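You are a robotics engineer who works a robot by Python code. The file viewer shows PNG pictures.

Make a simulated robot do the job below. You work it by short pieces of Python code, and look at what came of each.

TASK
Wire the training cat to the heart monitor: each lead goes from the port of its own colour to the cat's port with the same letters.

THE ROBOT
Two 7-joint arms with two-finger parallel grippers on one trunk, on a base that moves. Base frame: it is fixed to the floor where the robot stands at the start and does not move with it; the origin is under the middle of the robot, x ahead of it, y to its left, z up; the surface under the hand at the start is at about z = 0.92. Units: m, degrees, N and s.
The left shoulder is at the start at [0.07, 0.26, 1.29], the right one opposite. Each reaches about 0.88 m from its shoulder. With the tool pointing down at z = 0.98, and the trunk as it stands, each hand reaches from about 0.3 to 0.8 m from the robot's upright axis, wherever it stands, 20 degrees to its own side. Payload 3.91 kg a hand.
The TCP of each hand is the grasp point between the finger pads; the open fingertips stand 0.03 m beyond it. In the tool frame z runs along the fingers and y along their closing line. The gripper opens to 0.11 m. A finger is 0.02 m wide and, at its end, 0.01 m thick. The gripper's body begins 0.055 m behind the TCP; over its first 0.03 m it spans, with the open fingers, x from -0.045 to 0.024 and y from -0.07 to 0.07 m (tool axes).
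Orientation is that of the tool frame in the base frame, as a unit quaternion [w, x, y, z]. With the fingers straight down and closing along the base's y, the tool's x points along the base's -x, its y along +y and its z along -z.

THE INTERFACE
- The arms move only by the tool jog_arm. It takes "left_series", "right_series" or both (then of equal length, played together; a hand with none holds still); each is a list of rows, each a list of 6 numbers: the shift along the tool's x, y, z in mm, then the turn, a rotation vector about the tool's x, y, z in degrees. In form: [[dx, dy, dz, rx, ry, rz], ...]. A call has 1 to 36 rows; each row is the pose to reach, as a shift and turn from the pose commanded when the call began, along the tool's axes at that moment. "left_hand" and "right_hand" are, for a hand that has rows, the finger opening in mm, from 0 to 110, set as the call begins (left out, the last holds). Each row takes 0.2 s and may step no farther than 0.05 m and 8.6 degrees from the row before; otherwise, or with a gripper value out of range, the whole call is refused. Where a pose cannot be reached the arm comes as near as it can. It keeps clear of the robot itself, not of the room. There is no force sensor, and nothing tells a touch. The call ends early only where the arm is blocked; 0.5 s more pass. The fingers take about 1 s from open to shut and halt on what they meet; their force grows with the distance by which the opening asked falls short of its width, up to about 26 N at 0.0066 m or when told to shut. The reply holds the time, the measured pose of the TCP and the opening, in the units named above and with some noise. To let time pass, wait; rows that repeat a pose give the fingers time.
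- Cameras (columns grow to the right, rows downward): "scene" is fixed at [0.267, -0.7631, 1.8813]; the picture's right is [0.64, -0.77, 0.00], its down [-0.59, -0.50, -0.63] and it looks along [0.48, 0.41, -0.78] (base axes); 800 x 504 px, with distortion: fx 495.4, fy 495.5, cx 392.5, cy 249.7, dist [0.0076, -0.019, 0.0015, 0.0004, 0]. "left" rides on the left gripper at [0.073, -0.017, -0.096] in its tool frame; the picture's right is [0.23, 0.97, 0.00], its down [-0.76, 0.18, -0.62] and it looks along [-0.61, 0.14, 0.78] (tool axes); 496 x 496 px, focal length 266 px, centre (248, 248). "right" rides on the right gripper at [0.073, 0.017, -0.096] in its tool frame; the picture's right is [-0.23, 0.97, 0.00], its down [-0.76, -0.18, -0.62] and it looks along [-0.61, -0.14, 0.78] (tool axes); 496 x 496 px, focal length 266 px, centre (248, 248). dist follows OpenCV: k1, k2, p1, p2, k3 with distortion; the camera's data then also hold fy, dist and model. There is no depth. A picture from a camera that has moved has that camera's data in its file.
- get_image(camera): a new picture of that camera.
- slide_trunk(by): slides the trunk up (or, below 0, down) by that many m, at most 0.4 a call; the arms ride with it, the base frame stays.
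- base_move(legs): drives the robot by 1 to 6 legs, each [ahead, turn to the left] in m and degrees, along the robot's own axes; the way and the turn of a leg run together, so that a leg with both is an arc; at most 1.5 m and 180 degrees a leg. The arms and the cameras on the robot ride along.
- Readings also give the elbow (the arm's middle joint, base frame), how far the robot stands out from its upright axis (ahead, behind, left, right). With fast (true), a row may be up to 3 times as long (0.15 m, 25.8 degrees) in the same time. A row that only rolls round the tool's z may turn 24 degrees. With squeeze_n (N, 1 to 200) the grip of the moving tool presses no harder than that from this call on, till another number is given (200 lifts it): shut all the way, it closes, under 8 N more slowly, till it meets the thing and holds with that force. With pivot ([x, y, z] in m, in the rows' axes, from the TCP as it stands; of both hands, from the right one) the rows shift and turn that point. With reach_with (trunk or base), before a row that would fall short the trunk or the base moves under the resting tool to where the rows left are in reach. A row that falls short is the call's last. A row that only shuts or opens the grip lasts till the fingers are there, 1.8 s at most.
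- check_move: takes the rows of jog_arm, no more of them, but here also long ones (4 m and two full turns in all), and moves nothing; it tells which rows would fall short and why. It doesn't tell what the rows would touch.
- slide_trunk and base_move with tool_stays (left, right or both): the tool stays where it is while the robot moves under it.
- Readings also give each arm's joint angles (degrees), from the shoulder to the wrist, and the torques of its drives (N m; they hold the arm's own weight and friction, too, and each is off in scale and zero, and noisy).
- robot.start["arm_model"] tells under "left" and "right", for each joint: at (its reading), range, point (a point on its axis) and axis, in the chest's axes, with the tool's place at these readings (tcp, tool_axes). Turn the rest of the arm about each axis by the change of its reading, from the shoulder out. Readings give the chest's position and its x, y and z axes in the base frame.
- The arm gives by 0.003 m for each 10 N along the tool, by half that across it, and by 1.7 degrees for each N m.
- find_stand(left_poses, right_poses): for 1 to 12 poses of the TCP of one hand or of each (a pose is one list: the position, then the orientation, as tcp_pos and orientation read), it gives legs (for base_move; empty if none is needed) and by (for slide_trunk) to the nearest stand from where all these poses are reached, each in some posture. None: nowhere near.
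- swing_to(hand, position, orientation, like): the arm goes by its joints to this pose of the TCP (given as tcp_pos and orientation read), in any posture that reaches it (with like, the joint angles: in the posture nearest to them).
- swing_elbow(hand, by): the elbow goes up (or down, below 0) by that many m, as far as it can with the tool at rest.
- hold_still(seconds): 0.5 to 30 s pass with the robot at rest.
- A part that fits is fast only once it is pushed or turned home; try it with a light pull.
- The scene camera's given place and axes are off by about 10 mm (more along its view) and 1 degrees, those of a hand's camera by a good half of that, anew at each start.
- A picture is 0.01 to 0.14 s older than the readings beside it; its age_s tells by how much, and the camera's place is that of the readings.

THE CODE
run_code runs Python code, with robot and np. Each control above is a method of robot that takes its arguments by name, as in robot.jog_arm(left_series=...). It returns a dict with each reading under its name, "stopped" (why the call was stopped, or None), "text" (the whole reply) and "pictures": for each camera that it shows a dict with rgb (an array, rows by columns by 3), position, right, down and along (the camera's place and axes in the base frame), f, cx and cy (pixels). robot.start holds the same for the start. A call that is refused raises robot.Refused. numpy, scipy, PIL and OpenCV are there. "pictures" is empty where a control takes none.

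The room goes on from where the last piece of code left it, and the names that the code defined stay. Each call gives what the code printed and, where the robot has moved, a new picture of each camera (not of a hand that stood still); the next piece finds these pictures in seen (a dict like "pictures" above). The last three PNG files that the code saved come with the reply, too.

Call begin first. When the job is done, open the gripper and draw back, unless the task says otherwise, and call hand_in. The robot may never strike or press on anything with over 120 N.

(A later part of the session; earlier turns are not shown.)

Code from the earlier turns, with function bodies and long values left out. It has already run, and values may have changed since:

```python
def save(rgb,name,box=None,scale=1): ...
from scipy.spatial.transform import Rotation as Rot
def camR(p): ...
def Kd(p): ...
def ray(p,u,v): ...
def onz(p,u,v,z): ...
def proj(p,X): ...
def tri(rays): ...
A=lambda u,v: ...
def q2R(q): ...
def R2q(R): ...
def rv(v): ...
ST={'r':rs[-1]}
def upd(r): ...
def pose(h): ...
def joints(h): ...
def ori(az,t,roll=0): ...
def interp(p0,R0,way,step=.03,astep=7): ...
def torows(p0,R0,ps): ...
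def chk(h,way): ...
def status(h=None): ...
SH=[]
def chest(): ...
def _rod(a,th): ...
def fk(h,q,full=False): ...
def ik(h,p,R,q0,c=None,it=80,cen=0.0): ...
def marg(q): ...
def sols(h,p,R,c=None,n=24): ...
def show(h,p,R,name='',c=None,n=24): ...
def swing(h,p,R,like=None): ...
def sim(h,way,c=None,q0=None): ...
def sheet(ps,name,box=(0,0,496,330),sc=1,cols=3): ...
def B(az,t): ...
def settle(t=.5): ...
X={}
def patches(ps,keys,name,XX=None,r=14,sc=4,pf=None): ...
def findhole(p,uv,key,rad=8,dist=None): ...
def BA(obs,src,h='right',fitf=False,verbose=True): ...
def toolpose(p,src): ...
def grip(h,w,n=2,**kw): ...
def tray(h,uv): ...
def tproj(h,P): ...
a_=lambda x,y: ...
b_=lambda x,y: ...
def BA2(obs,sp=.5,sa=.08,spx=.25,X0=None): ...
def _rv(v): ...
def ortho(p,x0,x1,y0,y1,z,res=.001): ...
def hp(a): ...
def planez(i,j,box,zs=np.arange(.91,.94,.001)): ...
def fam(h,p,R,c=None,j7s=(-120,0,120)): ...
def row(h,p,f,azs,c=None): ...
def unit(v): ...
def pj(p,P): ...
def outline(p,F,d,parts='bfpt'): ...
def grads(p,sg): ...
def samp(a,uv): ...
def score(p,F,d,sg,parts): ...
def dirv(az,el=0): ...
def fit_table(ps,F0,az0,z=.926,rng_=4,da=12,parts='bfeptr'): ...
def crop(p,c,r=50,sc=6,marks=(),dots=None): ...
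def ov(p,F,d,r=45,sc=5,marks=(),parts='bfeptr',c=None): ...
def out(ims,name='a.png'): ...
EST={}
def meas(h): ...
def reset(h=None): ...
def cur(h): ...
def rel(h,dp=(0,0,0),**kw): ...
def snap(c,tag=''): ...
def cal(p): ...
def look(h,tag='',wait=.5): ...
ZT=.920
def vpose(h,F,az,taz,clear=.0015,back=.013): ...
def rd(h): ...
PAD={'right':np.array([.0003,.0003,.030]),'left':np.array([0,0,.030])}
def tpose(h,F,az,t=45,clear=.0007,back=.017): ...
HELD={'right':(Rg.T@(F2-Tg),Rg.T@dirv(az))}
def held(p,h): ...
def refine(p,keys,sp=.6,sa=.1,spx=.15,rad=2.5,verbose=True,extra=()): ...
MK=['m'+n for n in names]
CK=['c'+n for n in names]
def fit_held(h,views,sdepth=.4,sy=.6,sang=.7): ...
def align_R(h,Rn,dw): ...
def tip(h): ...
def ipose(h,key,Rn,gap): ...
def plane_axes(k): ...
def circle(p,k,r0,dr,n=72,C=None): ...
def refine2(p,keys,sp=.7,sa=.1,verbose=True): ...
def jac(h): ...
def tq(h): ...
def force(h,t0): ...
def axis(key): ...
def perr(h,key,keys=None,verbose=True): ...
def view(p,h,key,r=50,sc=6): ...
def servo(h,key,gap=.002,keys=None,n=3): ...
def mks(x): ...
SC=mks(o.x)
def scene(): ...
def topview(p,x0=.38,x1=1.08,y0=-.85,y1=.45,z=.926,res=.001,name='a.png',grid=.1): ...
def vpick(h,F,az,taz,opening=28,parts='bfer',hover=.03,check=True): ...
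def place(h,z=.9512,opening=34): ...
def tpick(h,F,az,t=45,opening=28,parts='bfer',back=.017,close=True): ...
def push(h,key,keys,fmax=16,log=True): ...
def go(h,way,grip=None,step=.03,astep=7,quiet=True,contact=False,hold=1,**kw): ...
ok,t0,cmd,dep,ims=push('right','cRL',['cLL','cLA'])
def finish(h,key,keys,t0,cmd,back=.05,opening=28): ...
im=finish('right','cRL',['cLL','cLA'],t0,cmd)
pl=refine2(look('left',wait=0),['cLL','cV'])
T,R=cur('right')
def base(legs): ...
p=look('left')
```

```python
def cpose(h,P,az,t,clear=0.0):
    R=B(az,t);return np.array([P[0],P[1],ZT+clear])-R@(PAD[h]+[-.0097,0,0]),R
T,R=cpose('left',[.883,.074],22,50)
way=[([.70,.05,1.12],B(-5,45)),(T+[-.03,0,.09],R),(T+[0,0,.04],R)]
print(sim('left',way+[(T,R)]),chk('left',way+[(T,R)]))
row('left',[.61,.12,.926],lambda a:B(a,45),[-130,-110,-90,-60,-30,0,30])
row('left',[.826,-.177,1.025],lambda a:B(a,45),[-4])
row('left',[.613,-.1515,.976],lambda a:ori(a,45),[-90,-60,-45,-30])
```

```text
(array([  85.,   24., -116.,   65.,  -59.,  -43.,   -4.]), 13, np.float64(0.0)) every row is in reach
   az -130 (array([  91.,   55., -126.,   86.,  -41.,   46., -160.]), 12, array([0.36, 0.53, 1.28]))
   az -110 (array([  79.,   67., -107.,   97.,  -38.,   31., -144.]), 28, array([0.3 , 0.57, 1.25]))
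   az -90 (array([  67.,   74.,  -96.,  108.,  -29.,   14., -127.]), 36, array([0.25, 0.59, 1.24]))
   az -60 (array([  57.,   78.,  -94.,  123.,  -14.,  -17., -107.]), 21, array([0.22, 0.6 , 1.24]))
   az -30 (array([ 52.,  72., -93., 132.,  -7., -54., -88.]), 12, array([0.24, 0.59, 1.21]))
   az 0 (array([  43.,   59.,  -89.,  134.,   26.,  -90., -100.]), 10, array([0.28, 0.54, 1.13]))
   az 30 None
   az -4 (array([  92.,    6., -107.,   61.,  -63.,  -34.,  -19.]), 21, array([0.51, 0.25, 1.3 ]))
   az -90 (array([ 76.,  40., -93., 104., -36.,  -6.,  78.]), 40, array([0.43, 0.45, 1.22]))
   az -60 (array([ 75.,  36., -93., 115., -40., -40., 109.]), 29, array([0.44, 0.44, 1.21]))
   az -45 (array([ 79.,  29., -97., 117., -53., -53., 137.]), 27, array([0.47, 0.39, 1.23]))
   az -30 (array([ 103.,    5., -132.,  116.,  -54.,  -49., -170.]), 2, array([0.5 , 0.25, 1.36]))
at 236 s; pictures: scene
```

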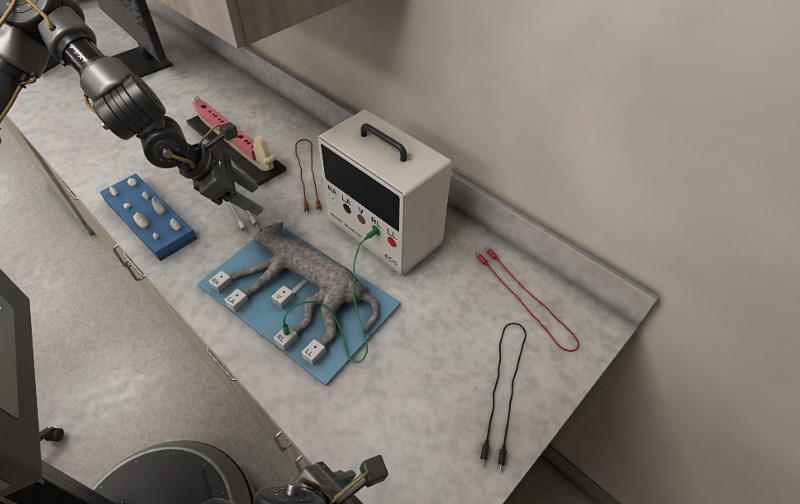

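```python
go('left',way,grip=24,step=.02,quiet=False)
p=look('left');topview(p,.81,.95,-.06,.16,z=.9225,res=.00025,name='a.png',grid=.02)
```

```text
left err mm [-0.5  2.2  1.2] deg [ 0.14 -0.18  0.08] q [  91.    23.7 -122.    68.7  -62.4  -38.4    2.4] w 0.0243
at 242 s; pictures: scene, left, a.png
```

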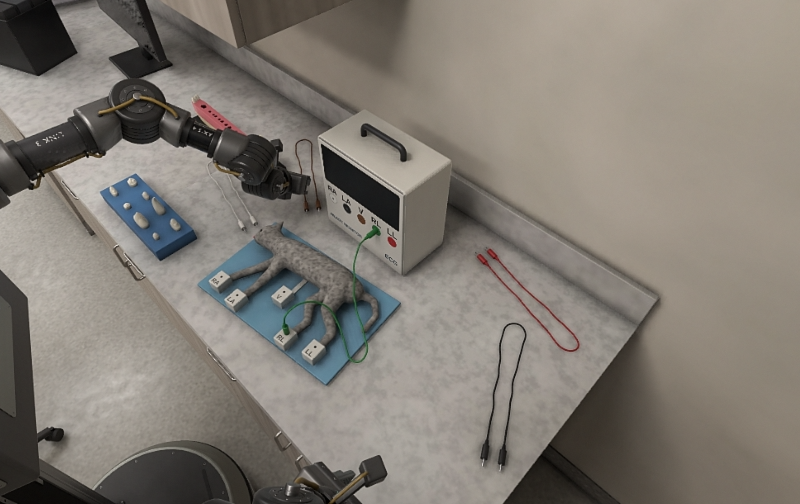

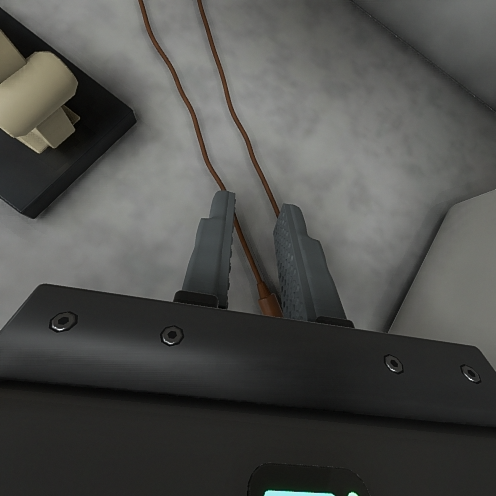

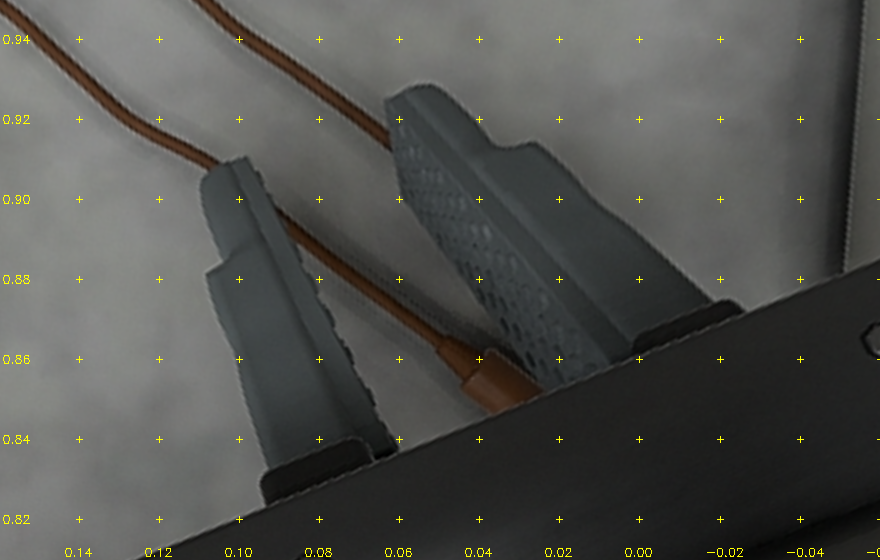

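```python
T,R=cpose('left',[.877,.066],24,50,clear=.0005)
go('left',(T+[0,0,.01],R),step=.01,quiet=False);t0=tq('left');go('left',(T,R),step=.004,contact=True);print(force('left',t0).round(1));rd('left')
print(grip('left',0,6));p=look('left')
go('left',(T+[-.02,0.01,.04],R),step=.012,quiet=False);p2=look('left');print(ST['r']['left_gripper_width'])
out([crop(p,np.array([250,215]),90,3),crop(p2,np.array([250,215]),90,3)])
```

```text
left err mm [-1.7 -0.2 -0. ] deg [-0.03  0.14 -0.27] q [  87.2   20.9 -121.5   64.4  -62.1  -38.7    3.8] w 0.0243
[ 1.3  0.2 -1.1]
cmd [0.8617 0.0592 0.9472] tcp [0.862, 0.0588, 0.9485] fk [0.8618 0.0604 0.9481] tq [24.66, 1.47, 3.89, -3.43, -0.01, -0.96, 0.13] w 0.0243
0.0021
left err mm [-0.6 -0.1  1.4] deg [-0.06  0.2   0.07] q [  90.5   24.2 -119.1   73.6  -69.7  -41.     9.7] w 0.0021
0.0021
at 249 s; pictures: scene, left, a.png
```

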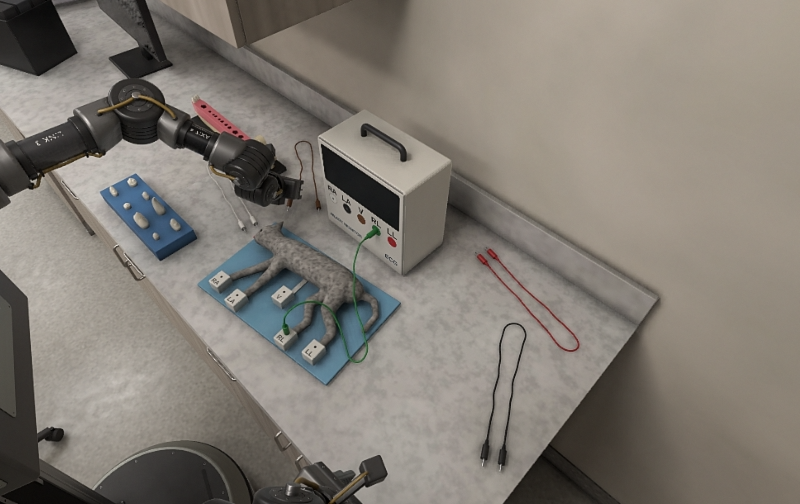

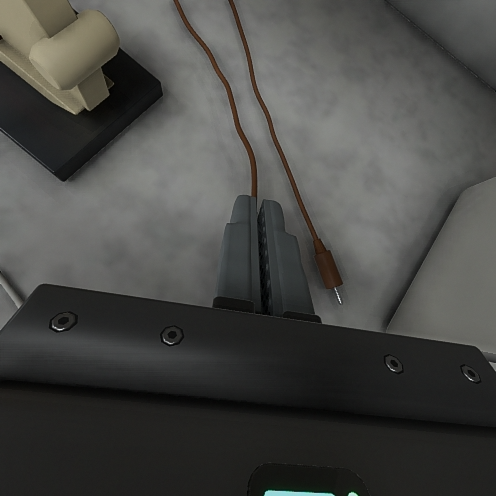

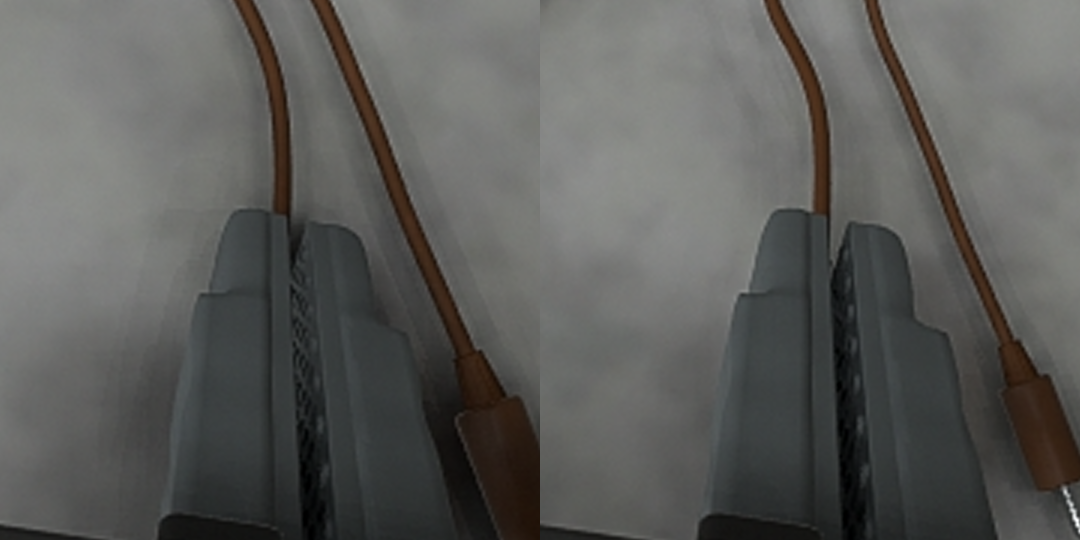

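```python
def cp3(P,az,t,z): return cpose('left',P,az,t,clear=z)
way=[cp3([.82,.10],20,42,.06),cp3([.74,.125],20,28,.06),cp3([.655,.135],25,15,.05),cp3([.655,.135],25,15,.015)]
print(sim('left',way),chk('left',way))
go('left',way,step=.015,quiet=False);print(ST['r']['left_gripper_width'])
p=look('left');save(scene()['rgb'],'a.png',(150,110,350,290),4)
```

```text
(array([ 101.,   44., -125.,  112.,  -67.,  -16.,   23.]), 13, np.float64(0.0)) every row is in reach
left err mm [0.6 0.1 0.1] deg [ 0.11 -0.1   0.17] q [  98.9   44.4 -121.6  111.2  -69.9  -17.    22.5] w 0.0021
0.0021
at 254 s; pictures: scene, left, a.png
```

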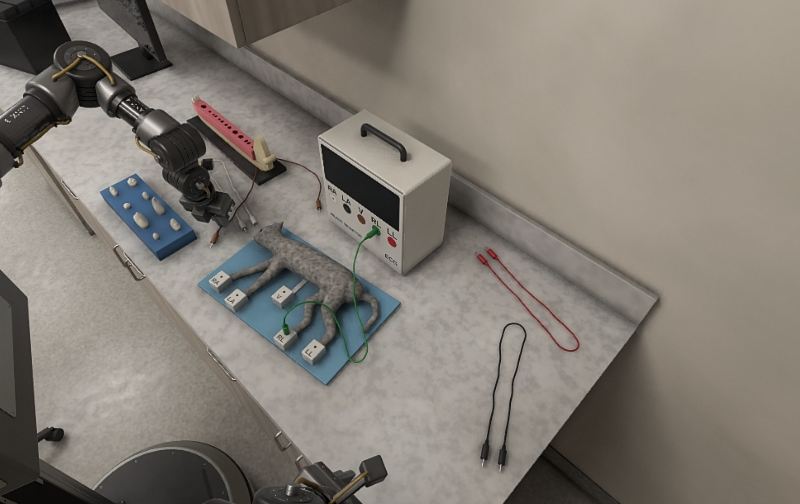

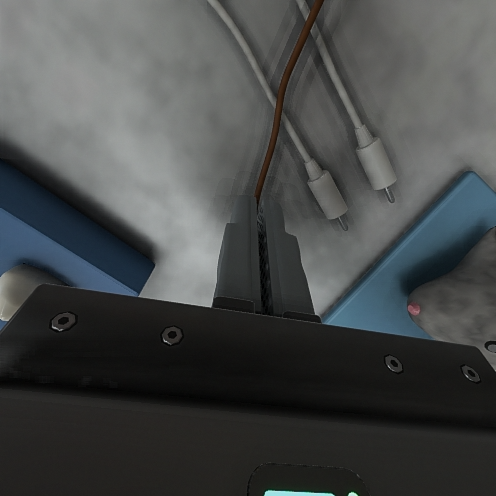

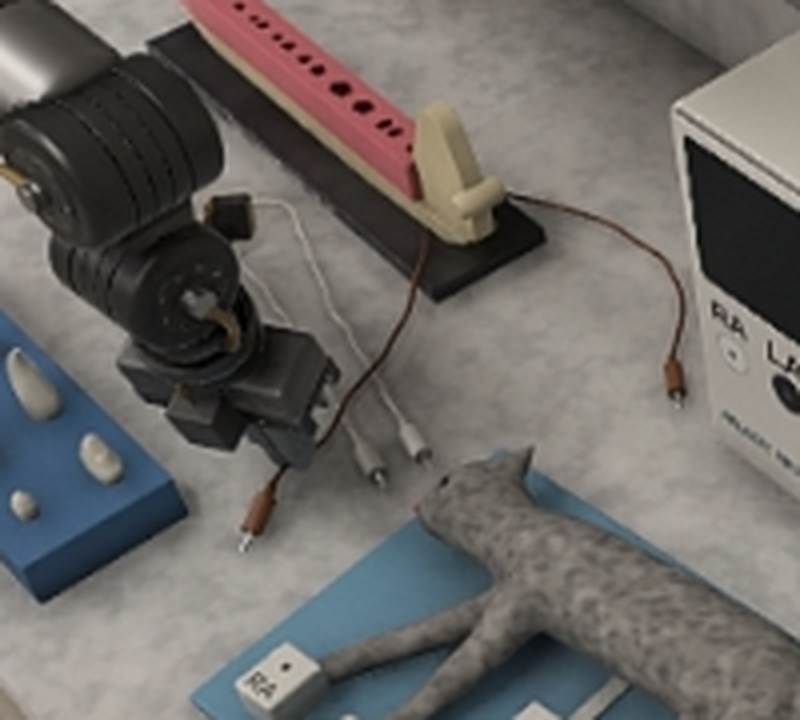

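```python
go('left',cp3([.655,.135],25,15,.004),step=.005,contact=True);settle(.5);grip('left',30,4)
go('left',[cp3([.655,.135],25,15,.06)],step=.015);p0_=look('left')
way=[([.70,.12,1.08],B(20,35)),([.78,.10,1.06],B(25,52))];print(sim('left',way))
go('left',way,grip=90,quiet=False);p=look('left')
save(p['rgb'],'a.png',(0,0,400,280),3);topview(p0_,.54,.76,.02,.24,res=.0004,name='b.png',grid=.02)
```

```text
(array([ 108.,   23., -136.,   99.,  -78.,  -34.,   37.]), 6, np.float64(0.0))
left err mm [-1.2 -0.5  0.9] deg [-0.21 -0.01 -0.21] q [ 107.3   23.6 -134.8   99.3  -78.7  -34.7   36.3] w 0.0902
at 261 s; pictures: scene, left, a.png, b.png
```

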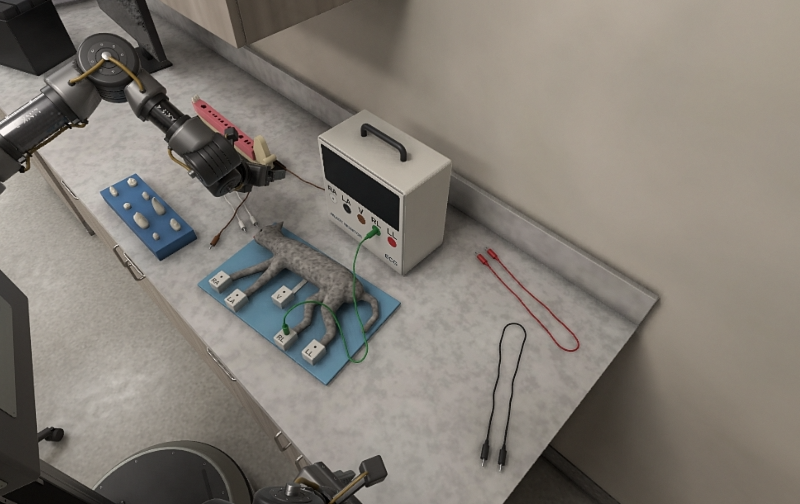

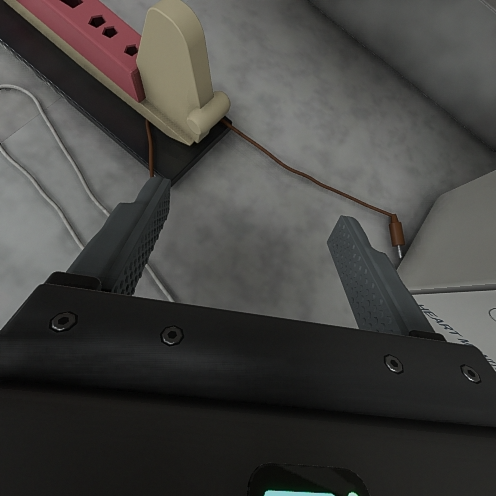

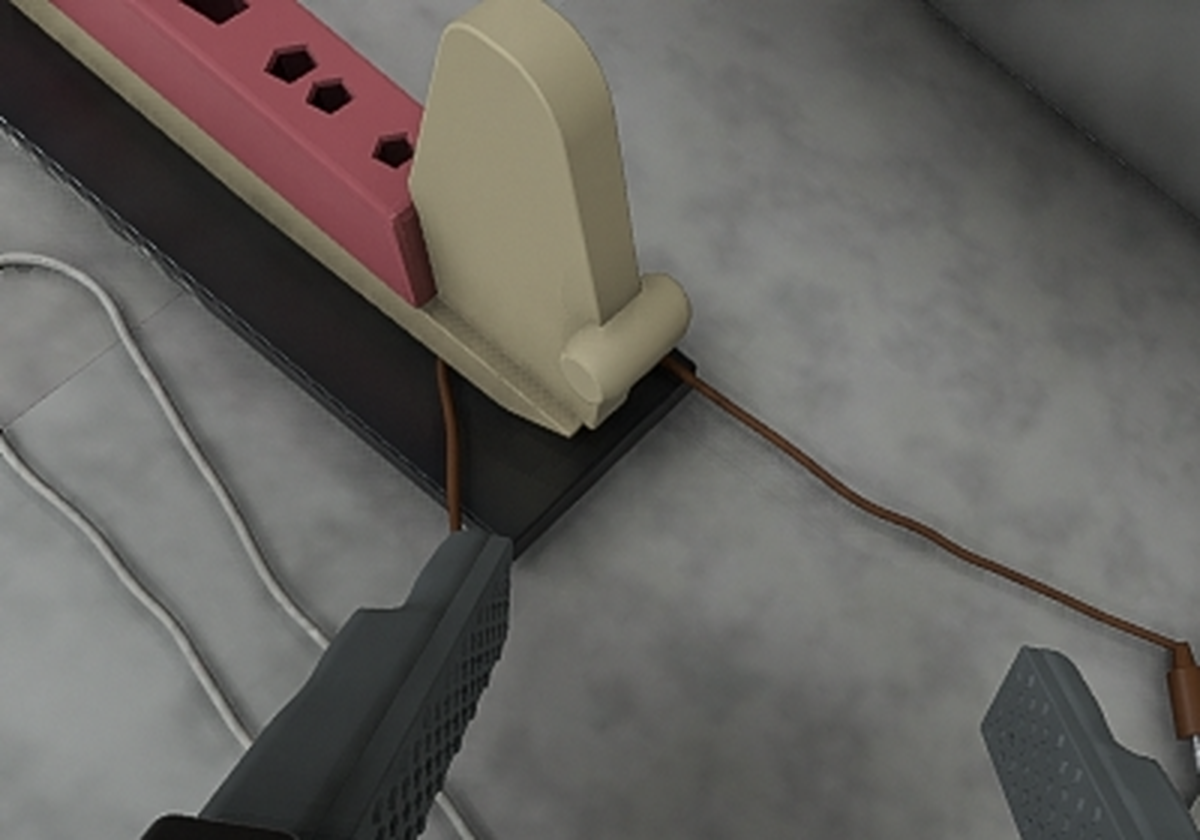

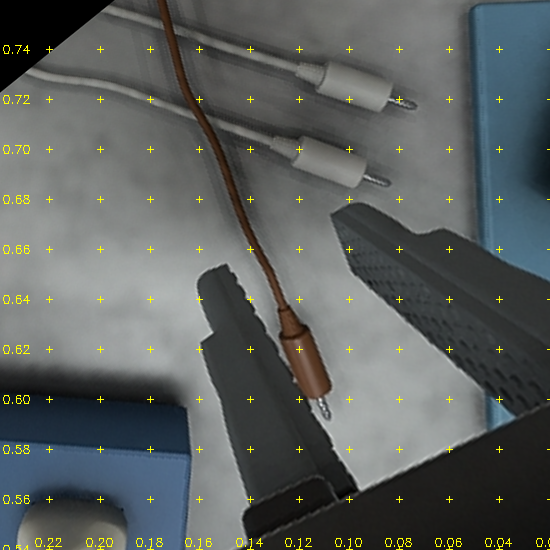

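```python
topview(p,.78,1.0,-.1,.3,z=.923,res=.0004,name='a.png',grid=.05)
for P,az,t in[([.92,.04],40,50),([.92,.04],50,55),([.92,.04],30,50),([.92,.08],45,50),([.92,.04],-45,45)]:
    T,R=cpose('left',P,az,t);print(P,az,t,sim('left',[(T+[0,0,.05],R),(T,R)]),chk('left',[(T+[0,0,.05],R),(T,R)]))
```

```text
[0.92, 0.04] 40 50 (array([ 71.,   7., -72.,  19., -39., -63., -48.]), 6, np.float64(0.2)) left hand would fall short: row 1, 2 (row 1: joint 3 at its end (1 is at the shoulder); short by 0.008 m and 1.0 degrees; another posture of the arm reaches the last pose; with reach_with the robot looks for a place from which the rows are in reach)
[0.92, 0.04] 50 55 (array([ 66.,   3., -61.,  17.,  -0., -75., -80.]), 1, np.float64(8.7)) left hand would fall short: row 1, 2 (row 1: joint 3 at its end (1 is at the shoulder); short by 0.032 m and 5.0 degrees; the last pose is in reach with the trunk moved by -0.05 m; with reach_with the robot looks for a place from which the rows are in reach)
[0.92, 0.04] 30 50 (array([  79.,    9., -112.,   30.,  -57.,  -34.,  -14.]), 8, np.float64(0.0)) every row is in reach
[0.92, 0.08] 45 50 (array([ 72.,  10., -72.,  19., -43., -64., -44.]), 3, np.float64(0.2)) left hand would fall short: row 1, 2 (row 1: joint 3 at its end (1 is at the shoulder); short by 0.007 m and 1.0 degrees; another posture of the arm reaches the last pose; with reach_with the robot looks for a place from which the rows are in reach)
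[0.92, 0.04] -45 45 (array([  79.,   39., -107.,   55.,  -20.,    8.,  -89.]), 13, np.float64(0.0)) every row is in reach
at 261 s; pictures: scene, a.png
```

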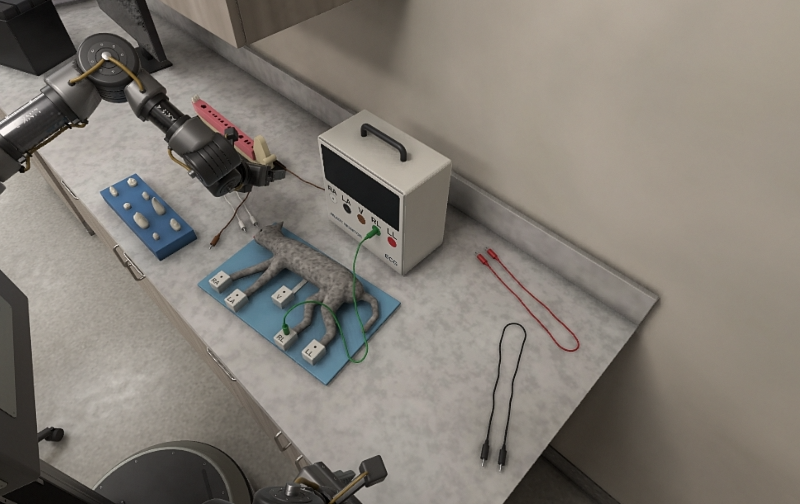

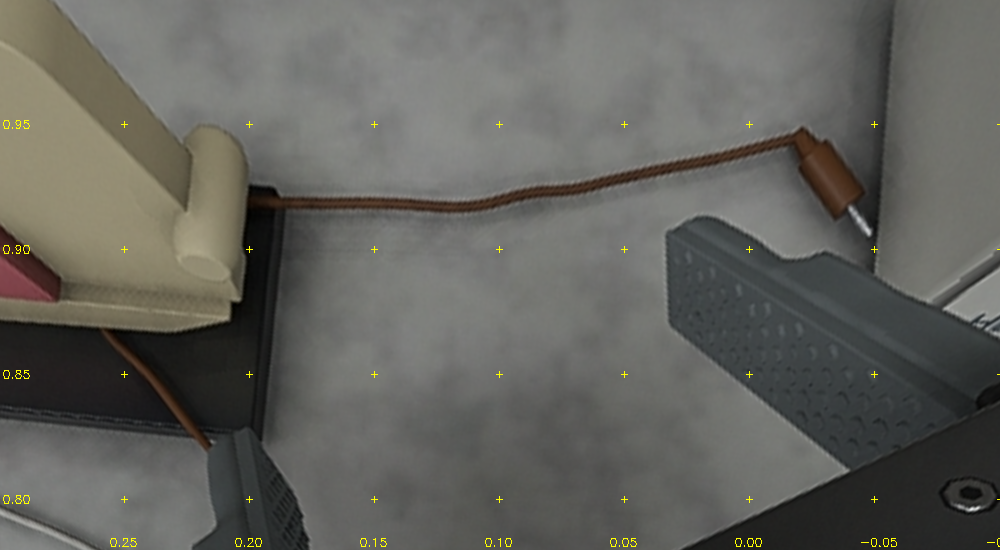

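```python
T,R=cpose('left',[.9335,.035],-36,45,clear=.0002)
way=[([.80,.09,1.08],B(-10,48)),(T+[-.03,.01,.10],R),(T+[0,0,.035],R)]
print(sim('left',way+[(T,R)]),chk('left',way+[(T,R)]))
go('left',way,grip=34,step=.02,quiet=False)
p=look('left');topview(p,.88,.98,-.06,.12,z=.9222,res=.00025,name='a.png',grid=.02)
```

```text
(array([  77.,   37., -102.,   54.,  -23.,   -1.,  -85.]), 11, np.float64(0.0)) every row is in reach
left err mm [ 0.2 -1.5 -0.1] deg [0.21 0.03 0.04] q [  88.2   37.  -120.9   59.4  -17.6    1.4  -71.2] w 0.0337
at 265 s; pictures: scene, left, a.png
```

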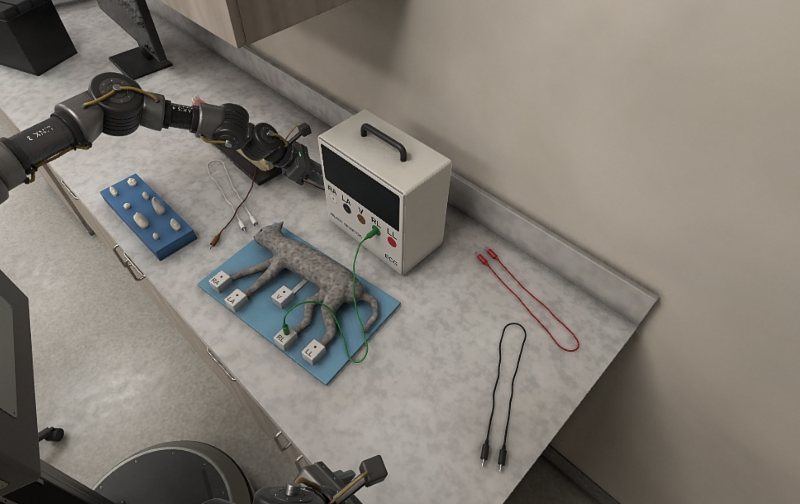

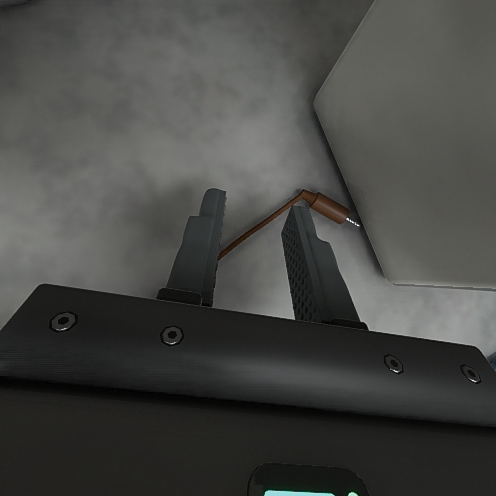

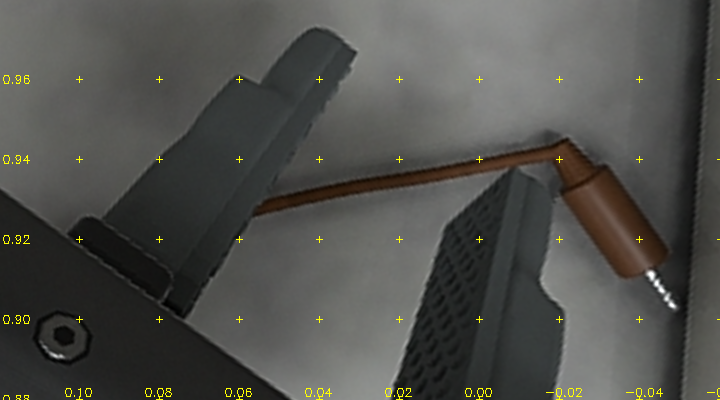

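```python
T,R=cpose('left',[.9322,.033],-36,45,clear=-.0003)
go('left',(T+[0,0,.01],R),step=.01,quiet=False);t0=tq('left');go('left',(T,R),step=.004,contact=True);print(force('left',t0).round(1));rd('left')
w=grip('left',0,6);print(w);p=look('left')
go('left',(T+[-.01,0.015,.012],R),step=.006,quiet=False);p2=look('left');w=ST['r']['left_gripper_width'];print(w)
ims=[crop(p,np.array([260,200]),100,2.5),crop(p2,np.array([260,200]),100,2.5)]
if w>.001:
    go('left',[cp3([.87,.07],-33,45,.015),cp3([.79,.112],-25,45,.012)],step=.01,quiet=False);p3=look('left');ims.append(crop(p3,np.array([260,200]),100,2.5));print(ST['r']['left_gripper_width'])
out(ims)
```

```text
left err mm [-0.1  0.   0.7] deg [ 0.22 -0.    0.04] q [  85.1   36.1 -120.6   57.3  -15.3    1.3  -71.8] w 0.0337
[-1.6  0.4  0.2]
cmd [0.9206 0.0414 0.9478] tcp [0.9197, 0.0411, 0.9488] fk [0.9207 0.0412 0.949 ] tq [24.04, 2.5, 5.28, -2.73, 1.3, -0.29, 0.17] w 0.034
0.0022
left err mm [-0.2  0.2 -0.2] deg [-0.16 -0.41  0.18] q [  85.6   39.5 -120.5   62.   -14.5   -0.7  -72.6] w 0.0022
0.0022
left err mm [ 0.4  1.9 -1.1] deg [ 0.02 -0.13 -0.23] q [  87.8   57.8 -121.9  101.1  -16.1  -31.7  -66.3] w 0.0022
0.0022
at 276 s; pictures: scene, left, a.png
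```

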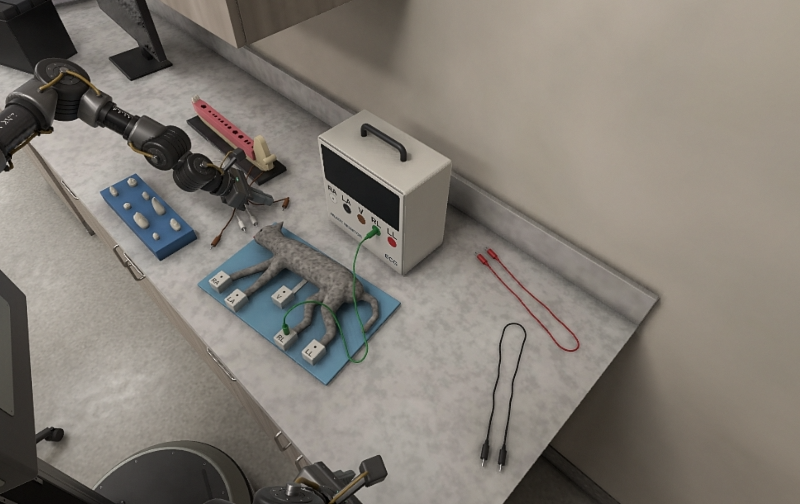

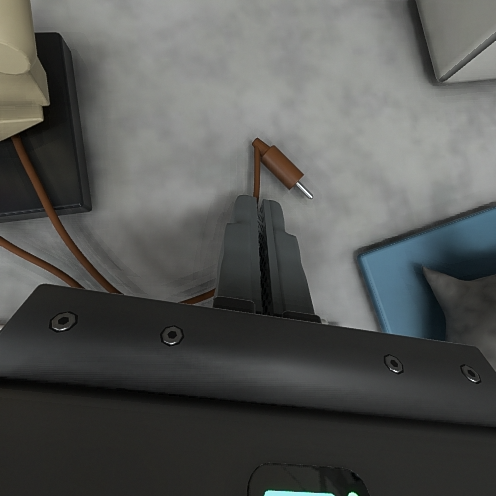

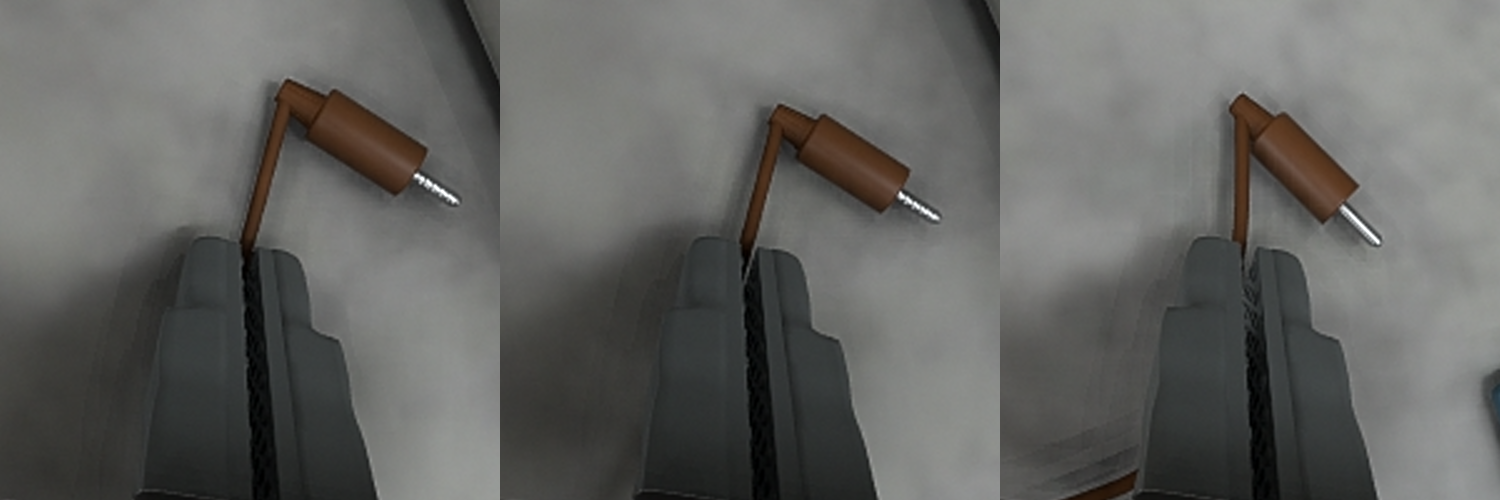

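```python
go('left',cp3([.79,.112],-25,45,.003),step=.005,contact=True);settle(.5);grip('left',30,4)
go('left',[cp3([.78,.112],-25,40,.06),cp3([.77,.10],-20,30,.09)],grip=70,step=.015);settle(2);p=look('left')
topview(p,.66,.92,-.05,.28,res=.0004,name='a.png',grid=.02)
```

```text
at 283 s; pictures: scene, left, a.png
```

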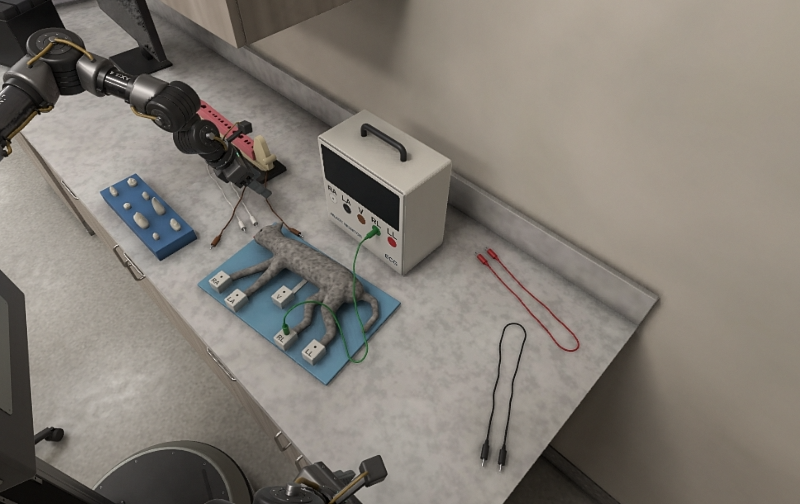

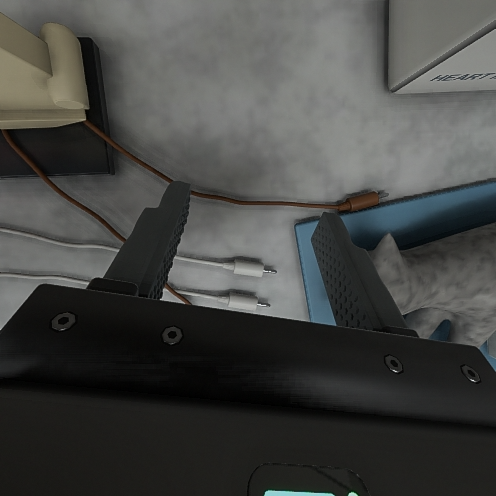

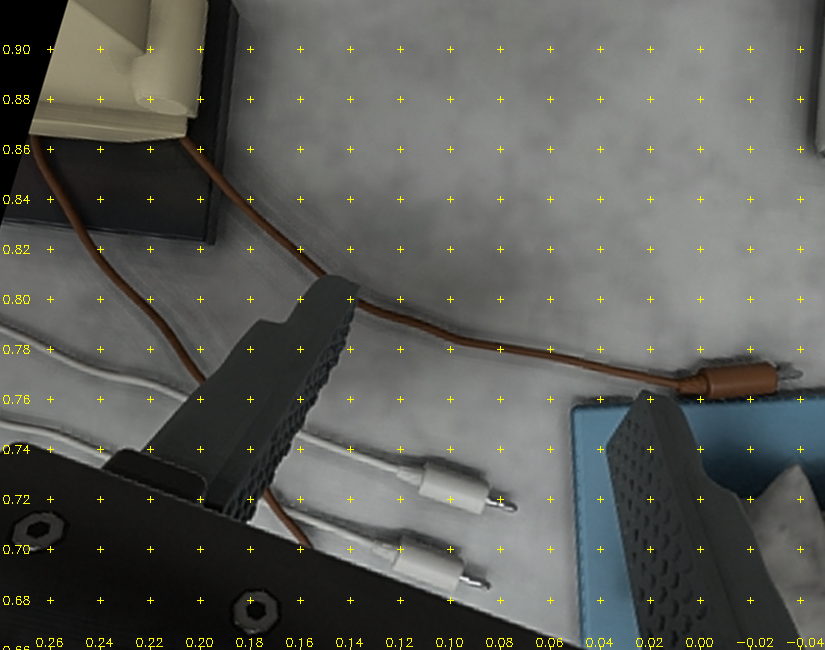

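```python
F,az,sc_=fit_table([p],[.769,-.031],-85);print(F,az,sc_)
T,R=vpose('left',F,az,az,clear=.005,back=.016)
way=[(T+[-.02,.04,.10],B(-60,10)),(T+[0,0,.06],R),(T+[0,0,.03],R)]
print(sim('left',way+[(T,R)]),chk('left',way+[(T,R)]))
go('left',way,grip=24,step=.015,quiet=False)
p=look('left');F,az,sc_=fit_table([p],F,az,rng_=2.7,da=6,parts='bfer');print(F,az,sc_);out([ov(p,F,dirv(az),r=80,sc=4)])
```

```text
[ 0.7693 -0.0268  0.926 ] -84.357620299693 4.770286027167498
(array([  92.,   17., -125.,   54.,  -62.,   21., -110.]), 20, np.float64(0.0)) every row is in reach
left err mm [ 1.1 -1.3 24.9] deg [-0.15  0.21 -0.05] q [  98.3   16.6 -127.3   56.3  -64.2   26.  -109.5] w 0.0225
[ 0.7698 -0.0264  0.926 ] -84.57826751614105 4.997351637684731
at 287 s; pictures: scene, right, left, a.png
```

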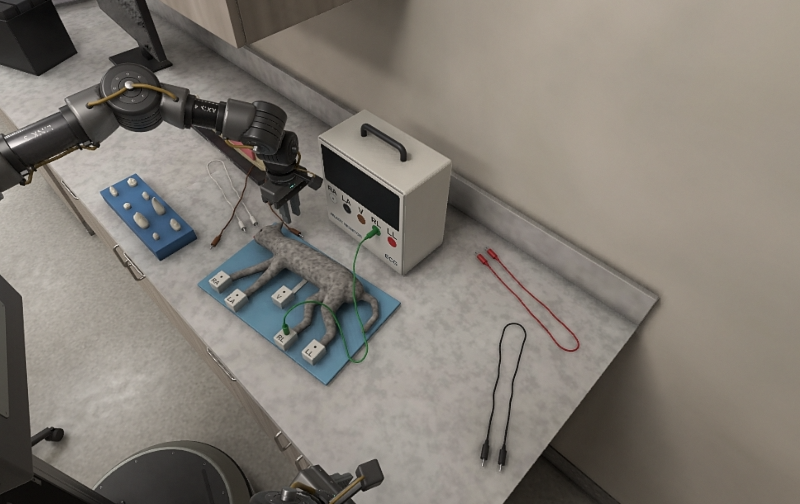

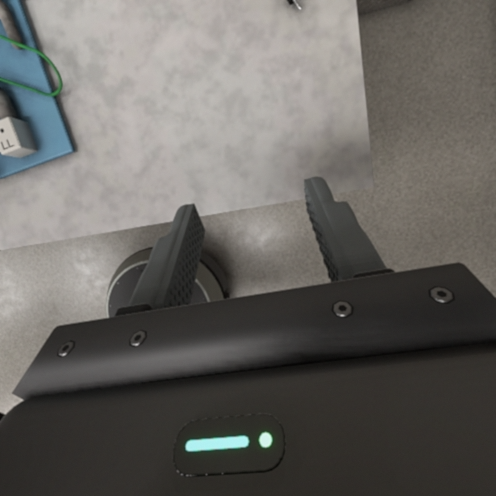

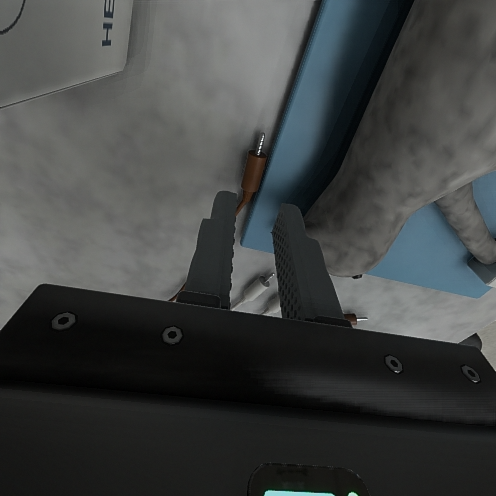

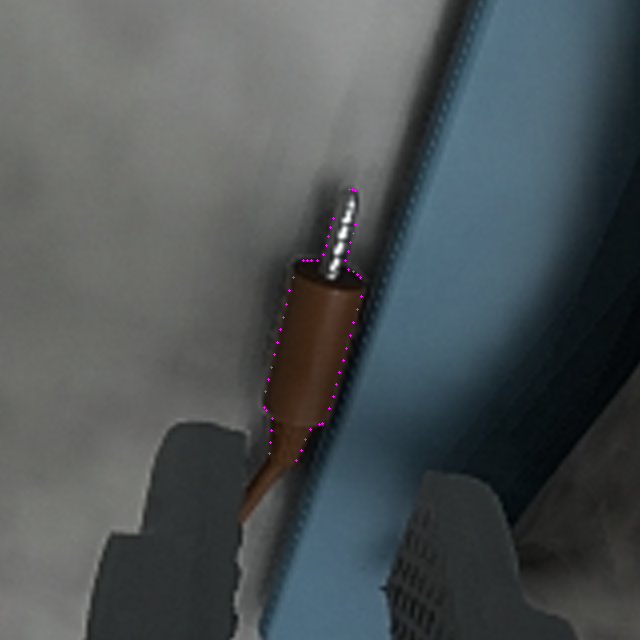

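```python
rd('left');print(ST['r']['chest position'],ST['r']['text'])
t1=tq('left');pA=meas('left')[0]
go('left',(pA+[0,0,.02],R),step=.02,contact=True);rd('left');print(ST['r']['chest position']);print('force then',-force('left',t1))
print(T)
```

```text
cmd [ 0.7686 -0.0119  1.005 ] tcp [0.7687, -0.0131, 1.0092] fk [ 0.7684 -0.0124  1.0105] tq [-1.76, -0.87, -1.97, 2.84, 0.28, 0.37, 0.24] w 0.0224
[0.0502, -0.0234, 1.3101] time: 287.2
left_tcp_pos: [0.7687, -0.0131, 1.0092]
left_orientation: [0.004, 0.741, -0.671, -0.003]
left_gripper_width: 0.0224
left_joint angles: [98.3, 16.4, -127.5, 55.9, -64.4, 26.5, -109.6]
left_joint torques: [-1.76, -0.87, -1.97, 2.84, 0.28, 0.37, 0.24]
left_elbow: [0.5922, 0.1277, 1.3453]
right_tcp_pos: [0.3749, -0.6065, 1.1501]
right_orientation: [0.005, 0.965, -0.02, 0.261]
right_gripper_width: 0.0596
right_joint angles: [111.8, 71.4, -102.2, 116.7, -67.4, -3.2, -63.8]
right_joint torques: [13.62, -6.89, 8.09, -1.88, 0.77, -0.26, -0.01]
right_elbow: [0.0232, -0.6671, 1.3587]
trunk travel left (down, up): [-0.821, 0.119]
robot x, y, heading: [0.0582, -0.0221, -22.0]
stands out: [0.732, 0.284, 0.424, 0.685]
chest position: [0.0502, -0.0234, 1.3101]
chest axes: [[0.9273, -0.3742, 0.0044], [0.3742, 0.9273, 0.002], [-0.0049, -0.0002, 1.0]]
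cmd [ 0.7686 -0.0128  1.0299] tcp [0.7687, -0.0115, 1.0108] fk [ 0.767  -0.0116  1.0109] tq [25.24, 1.83, 4.03, -3.64, -0.14, -0.24, 0.2] w 0.0241
[0.0553, -0.0226, 1.3097]
force then [ -2.3211  -3.1368 -45.4768]
[ 0.7678 -0.0109  0.955 ]
at 288 s; pictures: scene, right
```

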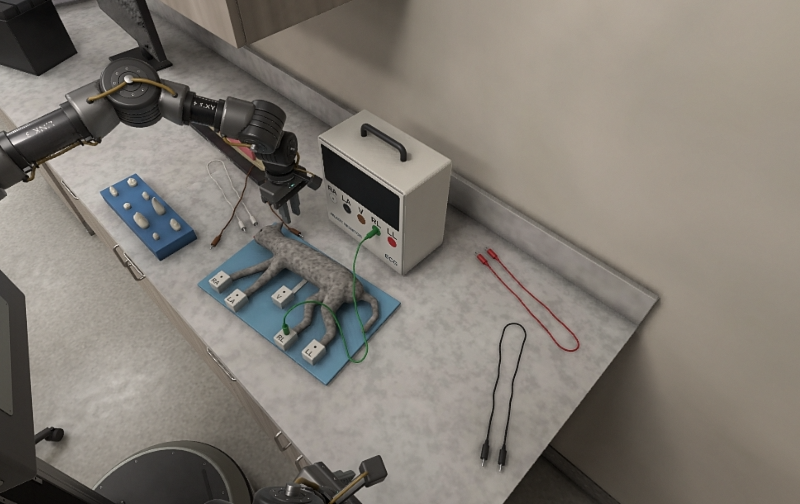

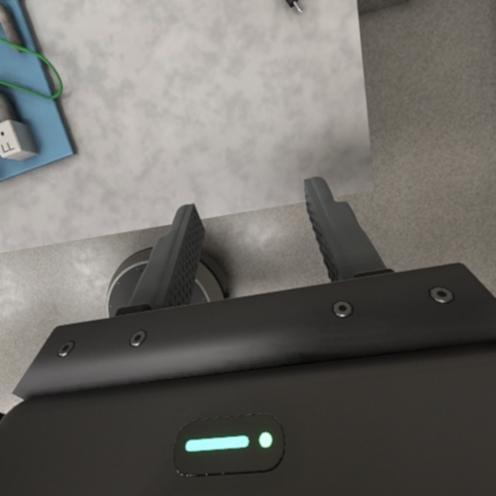

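```python
reset()
rel('left',(0,0,.04),step=.015,quiet=False);settle();reset();rd('left')
def _go(h,way,grip=None,step=.03,astep=7,quiet=True,contact=False,hold=1,**kw):
    if isinstance(way,tuple): way=[way]
    ps0=cur(h);ps=interp(*ps0,way,step,astep);ps+=[ps[-1]]*hold
    dist=sum(np.linalg.norm(a[0]-b[0]) for a,b in zip([ps0]+ps,ps))
    while ps:
        p0,R0=cur(h);n=min(len(ps),24 if len(ps)>36 else 36)
        while n>1 and max(np.linalg.norm(Rot.from_matrix(R0.T@R).as_rotvec()) for p,R in ps[:n])>2.9: n-=1
        a={h+'_series':torows(p0,R0,ps[:n])}
        if grip is not None:a[h+'_hand']=grip
        r=upd(robot.jog_arm(**a,**kw));EST[h][0],EST[h][1]=ps[n-1][0].copy(),ps[n-1][1].copy();ps=ps[n:]
        if r['stopped']:
            print('STOPPED',r['stopped']);settle();reset(h);status(h);raise RuntimeError('stopped')
    p,R=meas(h);e=p-EST[h][0];ea=Rot.from_matrix(R@EST[h][1].T).as_rotvec(degrees=True)
    big=np.linalg.norm(e)>.004 or np.linalg.norm(ea)>1
    if not quiet or big: print(h,'err mm',(e*1000).round(1),'deg',ea.round(2),'q',joints(h),'w',r[h+'_gripper_width'])
    if big and not contact: print('tq',tq(h));raise RuntimeError('hand is off its aim: contact?')
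    if not contact and dist>1e-4:
        v=EST[h][2]+(dist*2)**2+.1**2;k=v/(v+.6**2)
        EST[h]=[EST[h][0]+k*e,rv(ea*min(.5,k+.1))@EST[h][1],v*(1-k)]
    return True
def go(h,way,grip=None,step=.03,astep=7,quiet=True,contact=False,hold=1,**kw):
    if not contact:return _go(h,way,grip,step,astep,quiet,contact,hold,**kw)
    import io,contextlib
    b=io.StringIO()
    try:
        with contextlib.redirect_stdout(b):return _go(h,way,grip,step,astep,quiet,contact,hold,**kw)
    except RuntimeError: print(b.getvalue());raise
def down(h,T,R,step=.006,fmax=5):
    "guarded straight move: short steps, backs off if the torques show a touch"
    p0=cur(h)[0];n=max(1,int(np.ceil(np.linalg.norm(T-p0)/step)));u=unit(T-p0);t0=tq(h);prev=p0
    for i in range(1,n+1):
        pi=p0+(T-p0)*i/n;go(h,(pi,R),step=.01,contact=True,hold=0);f=force(h,t0)
        if f@u>fmax:
            print('TOUCH at',pi,f.round(1));go(h,(prev,R),contact=True);return False
        prev=pi
    return True
n0=len(SH)
ps=[]
for v in[([.72,.03,1.10],B(-70,20)),([.66,.0,1.11],B(-40,15)),([.66,.02,1.10],B(-20,45))]:
    go('left',v,grip=100);ps.append(look('left'))
    q=ps[-1]
    for k in['cRA','cLA','cV','cLL','mRA','mLA','mV']:
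        u0=pj(q,X[k])[0]
        if 10<u0[0]<486 and 10<u0[1]<280:
            uv,d=findhole(q,u0,k,rad=4)
            if d>15:print(k,(uv-u0).round(1),end=' ')
    print()
sheet(ps,'a.png',sc=1.2)
```

```text
left err mm [-0.9 -1.  -1.4] deg [ 0.02 -0.04 -0.03] q [ 103.2   18.1 -125.8   61.3  -67.4   25.8 -107.9] w 0.0241
cmd [ 0.7671 -0.0123  1.0494] tcp [0.7672, -0.0131, 1.0489] fk [ 0.767  -0.0114  1.0499] tq [25.49, 1.11, 4.3, -4.21, 0.06, -0.19, 0.16] w 0.0241
cRA [ 0.4 -0.1] cLA [ 0.5 -0.2] cV [ 0.6 -0.5] 
cRA [0.4 0.6] cV [1.1 0.2] 
mRA [ 0.3 -0.5] mLA [ 0.6 -0.8] mV [ 0.7 -0.8]
at 297 s; pictures: scene, left, a.png
```

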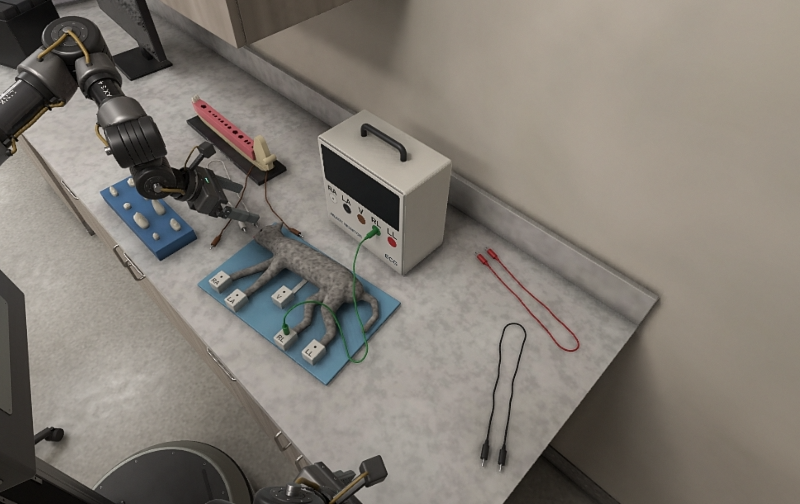

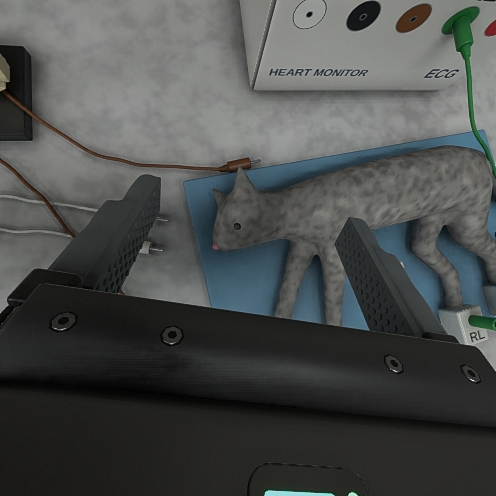

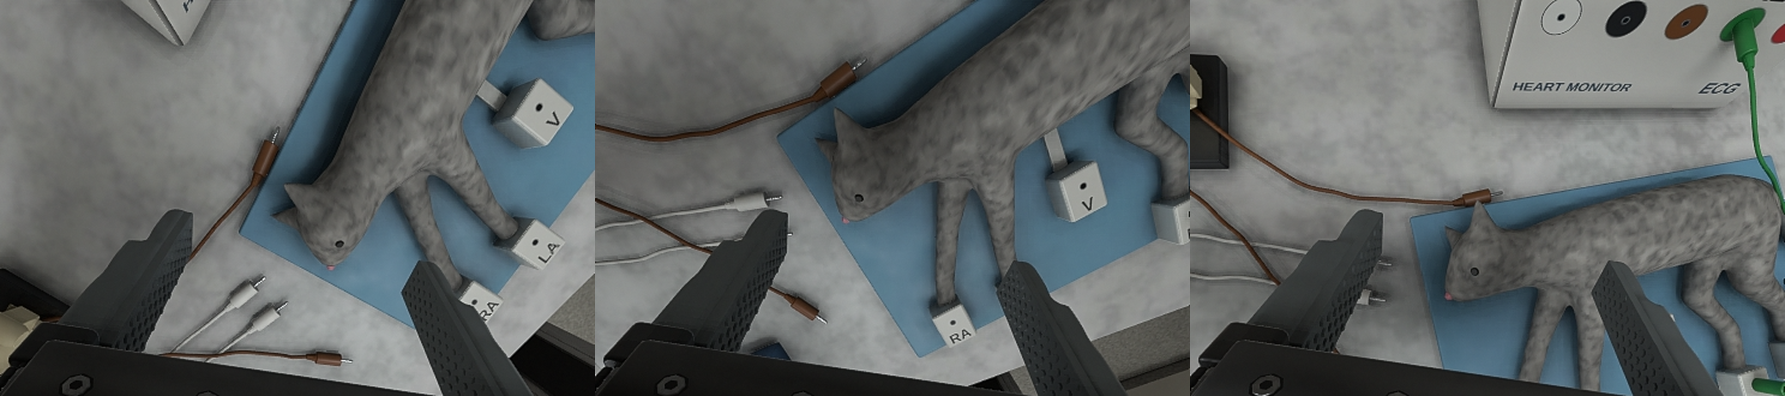

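```python
def t3(*uvs):
    P,e=tri([ray(q,*uv) for q,uv in zip(ps,uvs) if uv is not None]);return P.round(4),np.round(np.array(e)*1000,1)
print('upper ear',t3((284/1.2,185/1.2),(240/1.2,109/1.2),(241,168)))
print('lower ear',t3((270/1.2,216/1.2),(221/1.2,140/1.2),(213,189)))
print('eye',t3((339/1.2,244/1.2),(263/1.2,198/1.2),(237,226)))
print('nose',t3((331/1.2,268/1.2),(251/1.2,218/1.2),(216,247)))
jv=[i for i,q in enumerate(SH) if q['cam']=='left' and abs(np.array(q['st']['left_tcp_pos'])-[.78,.10,1.06]).max()<.005];print(jv)
qj=cal(SH[jv[0]]);print('jaw top',tri([ray(qj,165,3),ray(SC,259,137)]),'condyle',tri([ray(qj,197,124),ray(SC,265.5,162)]))
print('tray',onz(p0_,153,262,.92),[onz(SC,*uv,.92) for uv in[(160,260),(197,238)]],[onz(SC,*uv,.945) for uv in[(159,253),(195,231)]])
topview(ps[1],.70,.88,-.08,.22,z=.9225,res=.0003,name='a.png',grid=.02)
```

```text
upper ear (array([ 0.7447, -0.004 ,  0.9787]), array([1.1, 0.4, 1.4]))
lower ear (array([0.74  , 0.022 , 0.9395]), array([1.6, 1.2, 1.1]))
eye (array([0.6895, 0.0101, 0.9838]), array([0.4, 0.3, 0.5]))
nose (array([0.6769, 0.0303, 0.9558]), array([1.3, 1.2, 0.6]))
[97]
jaw top (array([0.8799, 0.2273, 1.0423]), [0.0016699245995338027, 0.001669924599534051]) condyle (array([0.8563, 0.1876, 0.9907]), [0.00040646021655282714, 0.00040646021655261463])
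tray [0.5672 0.165  0.92  ] [array([0.4933, 0.1763, 0.92  ]), array([0.5949, 0.1673, 0.92  ])] [array([0.4985, 0.1727, 0.945 ]), array([0.5975, 0.1665, 0.945 ])]
at 297 s; pictures: a.png
```

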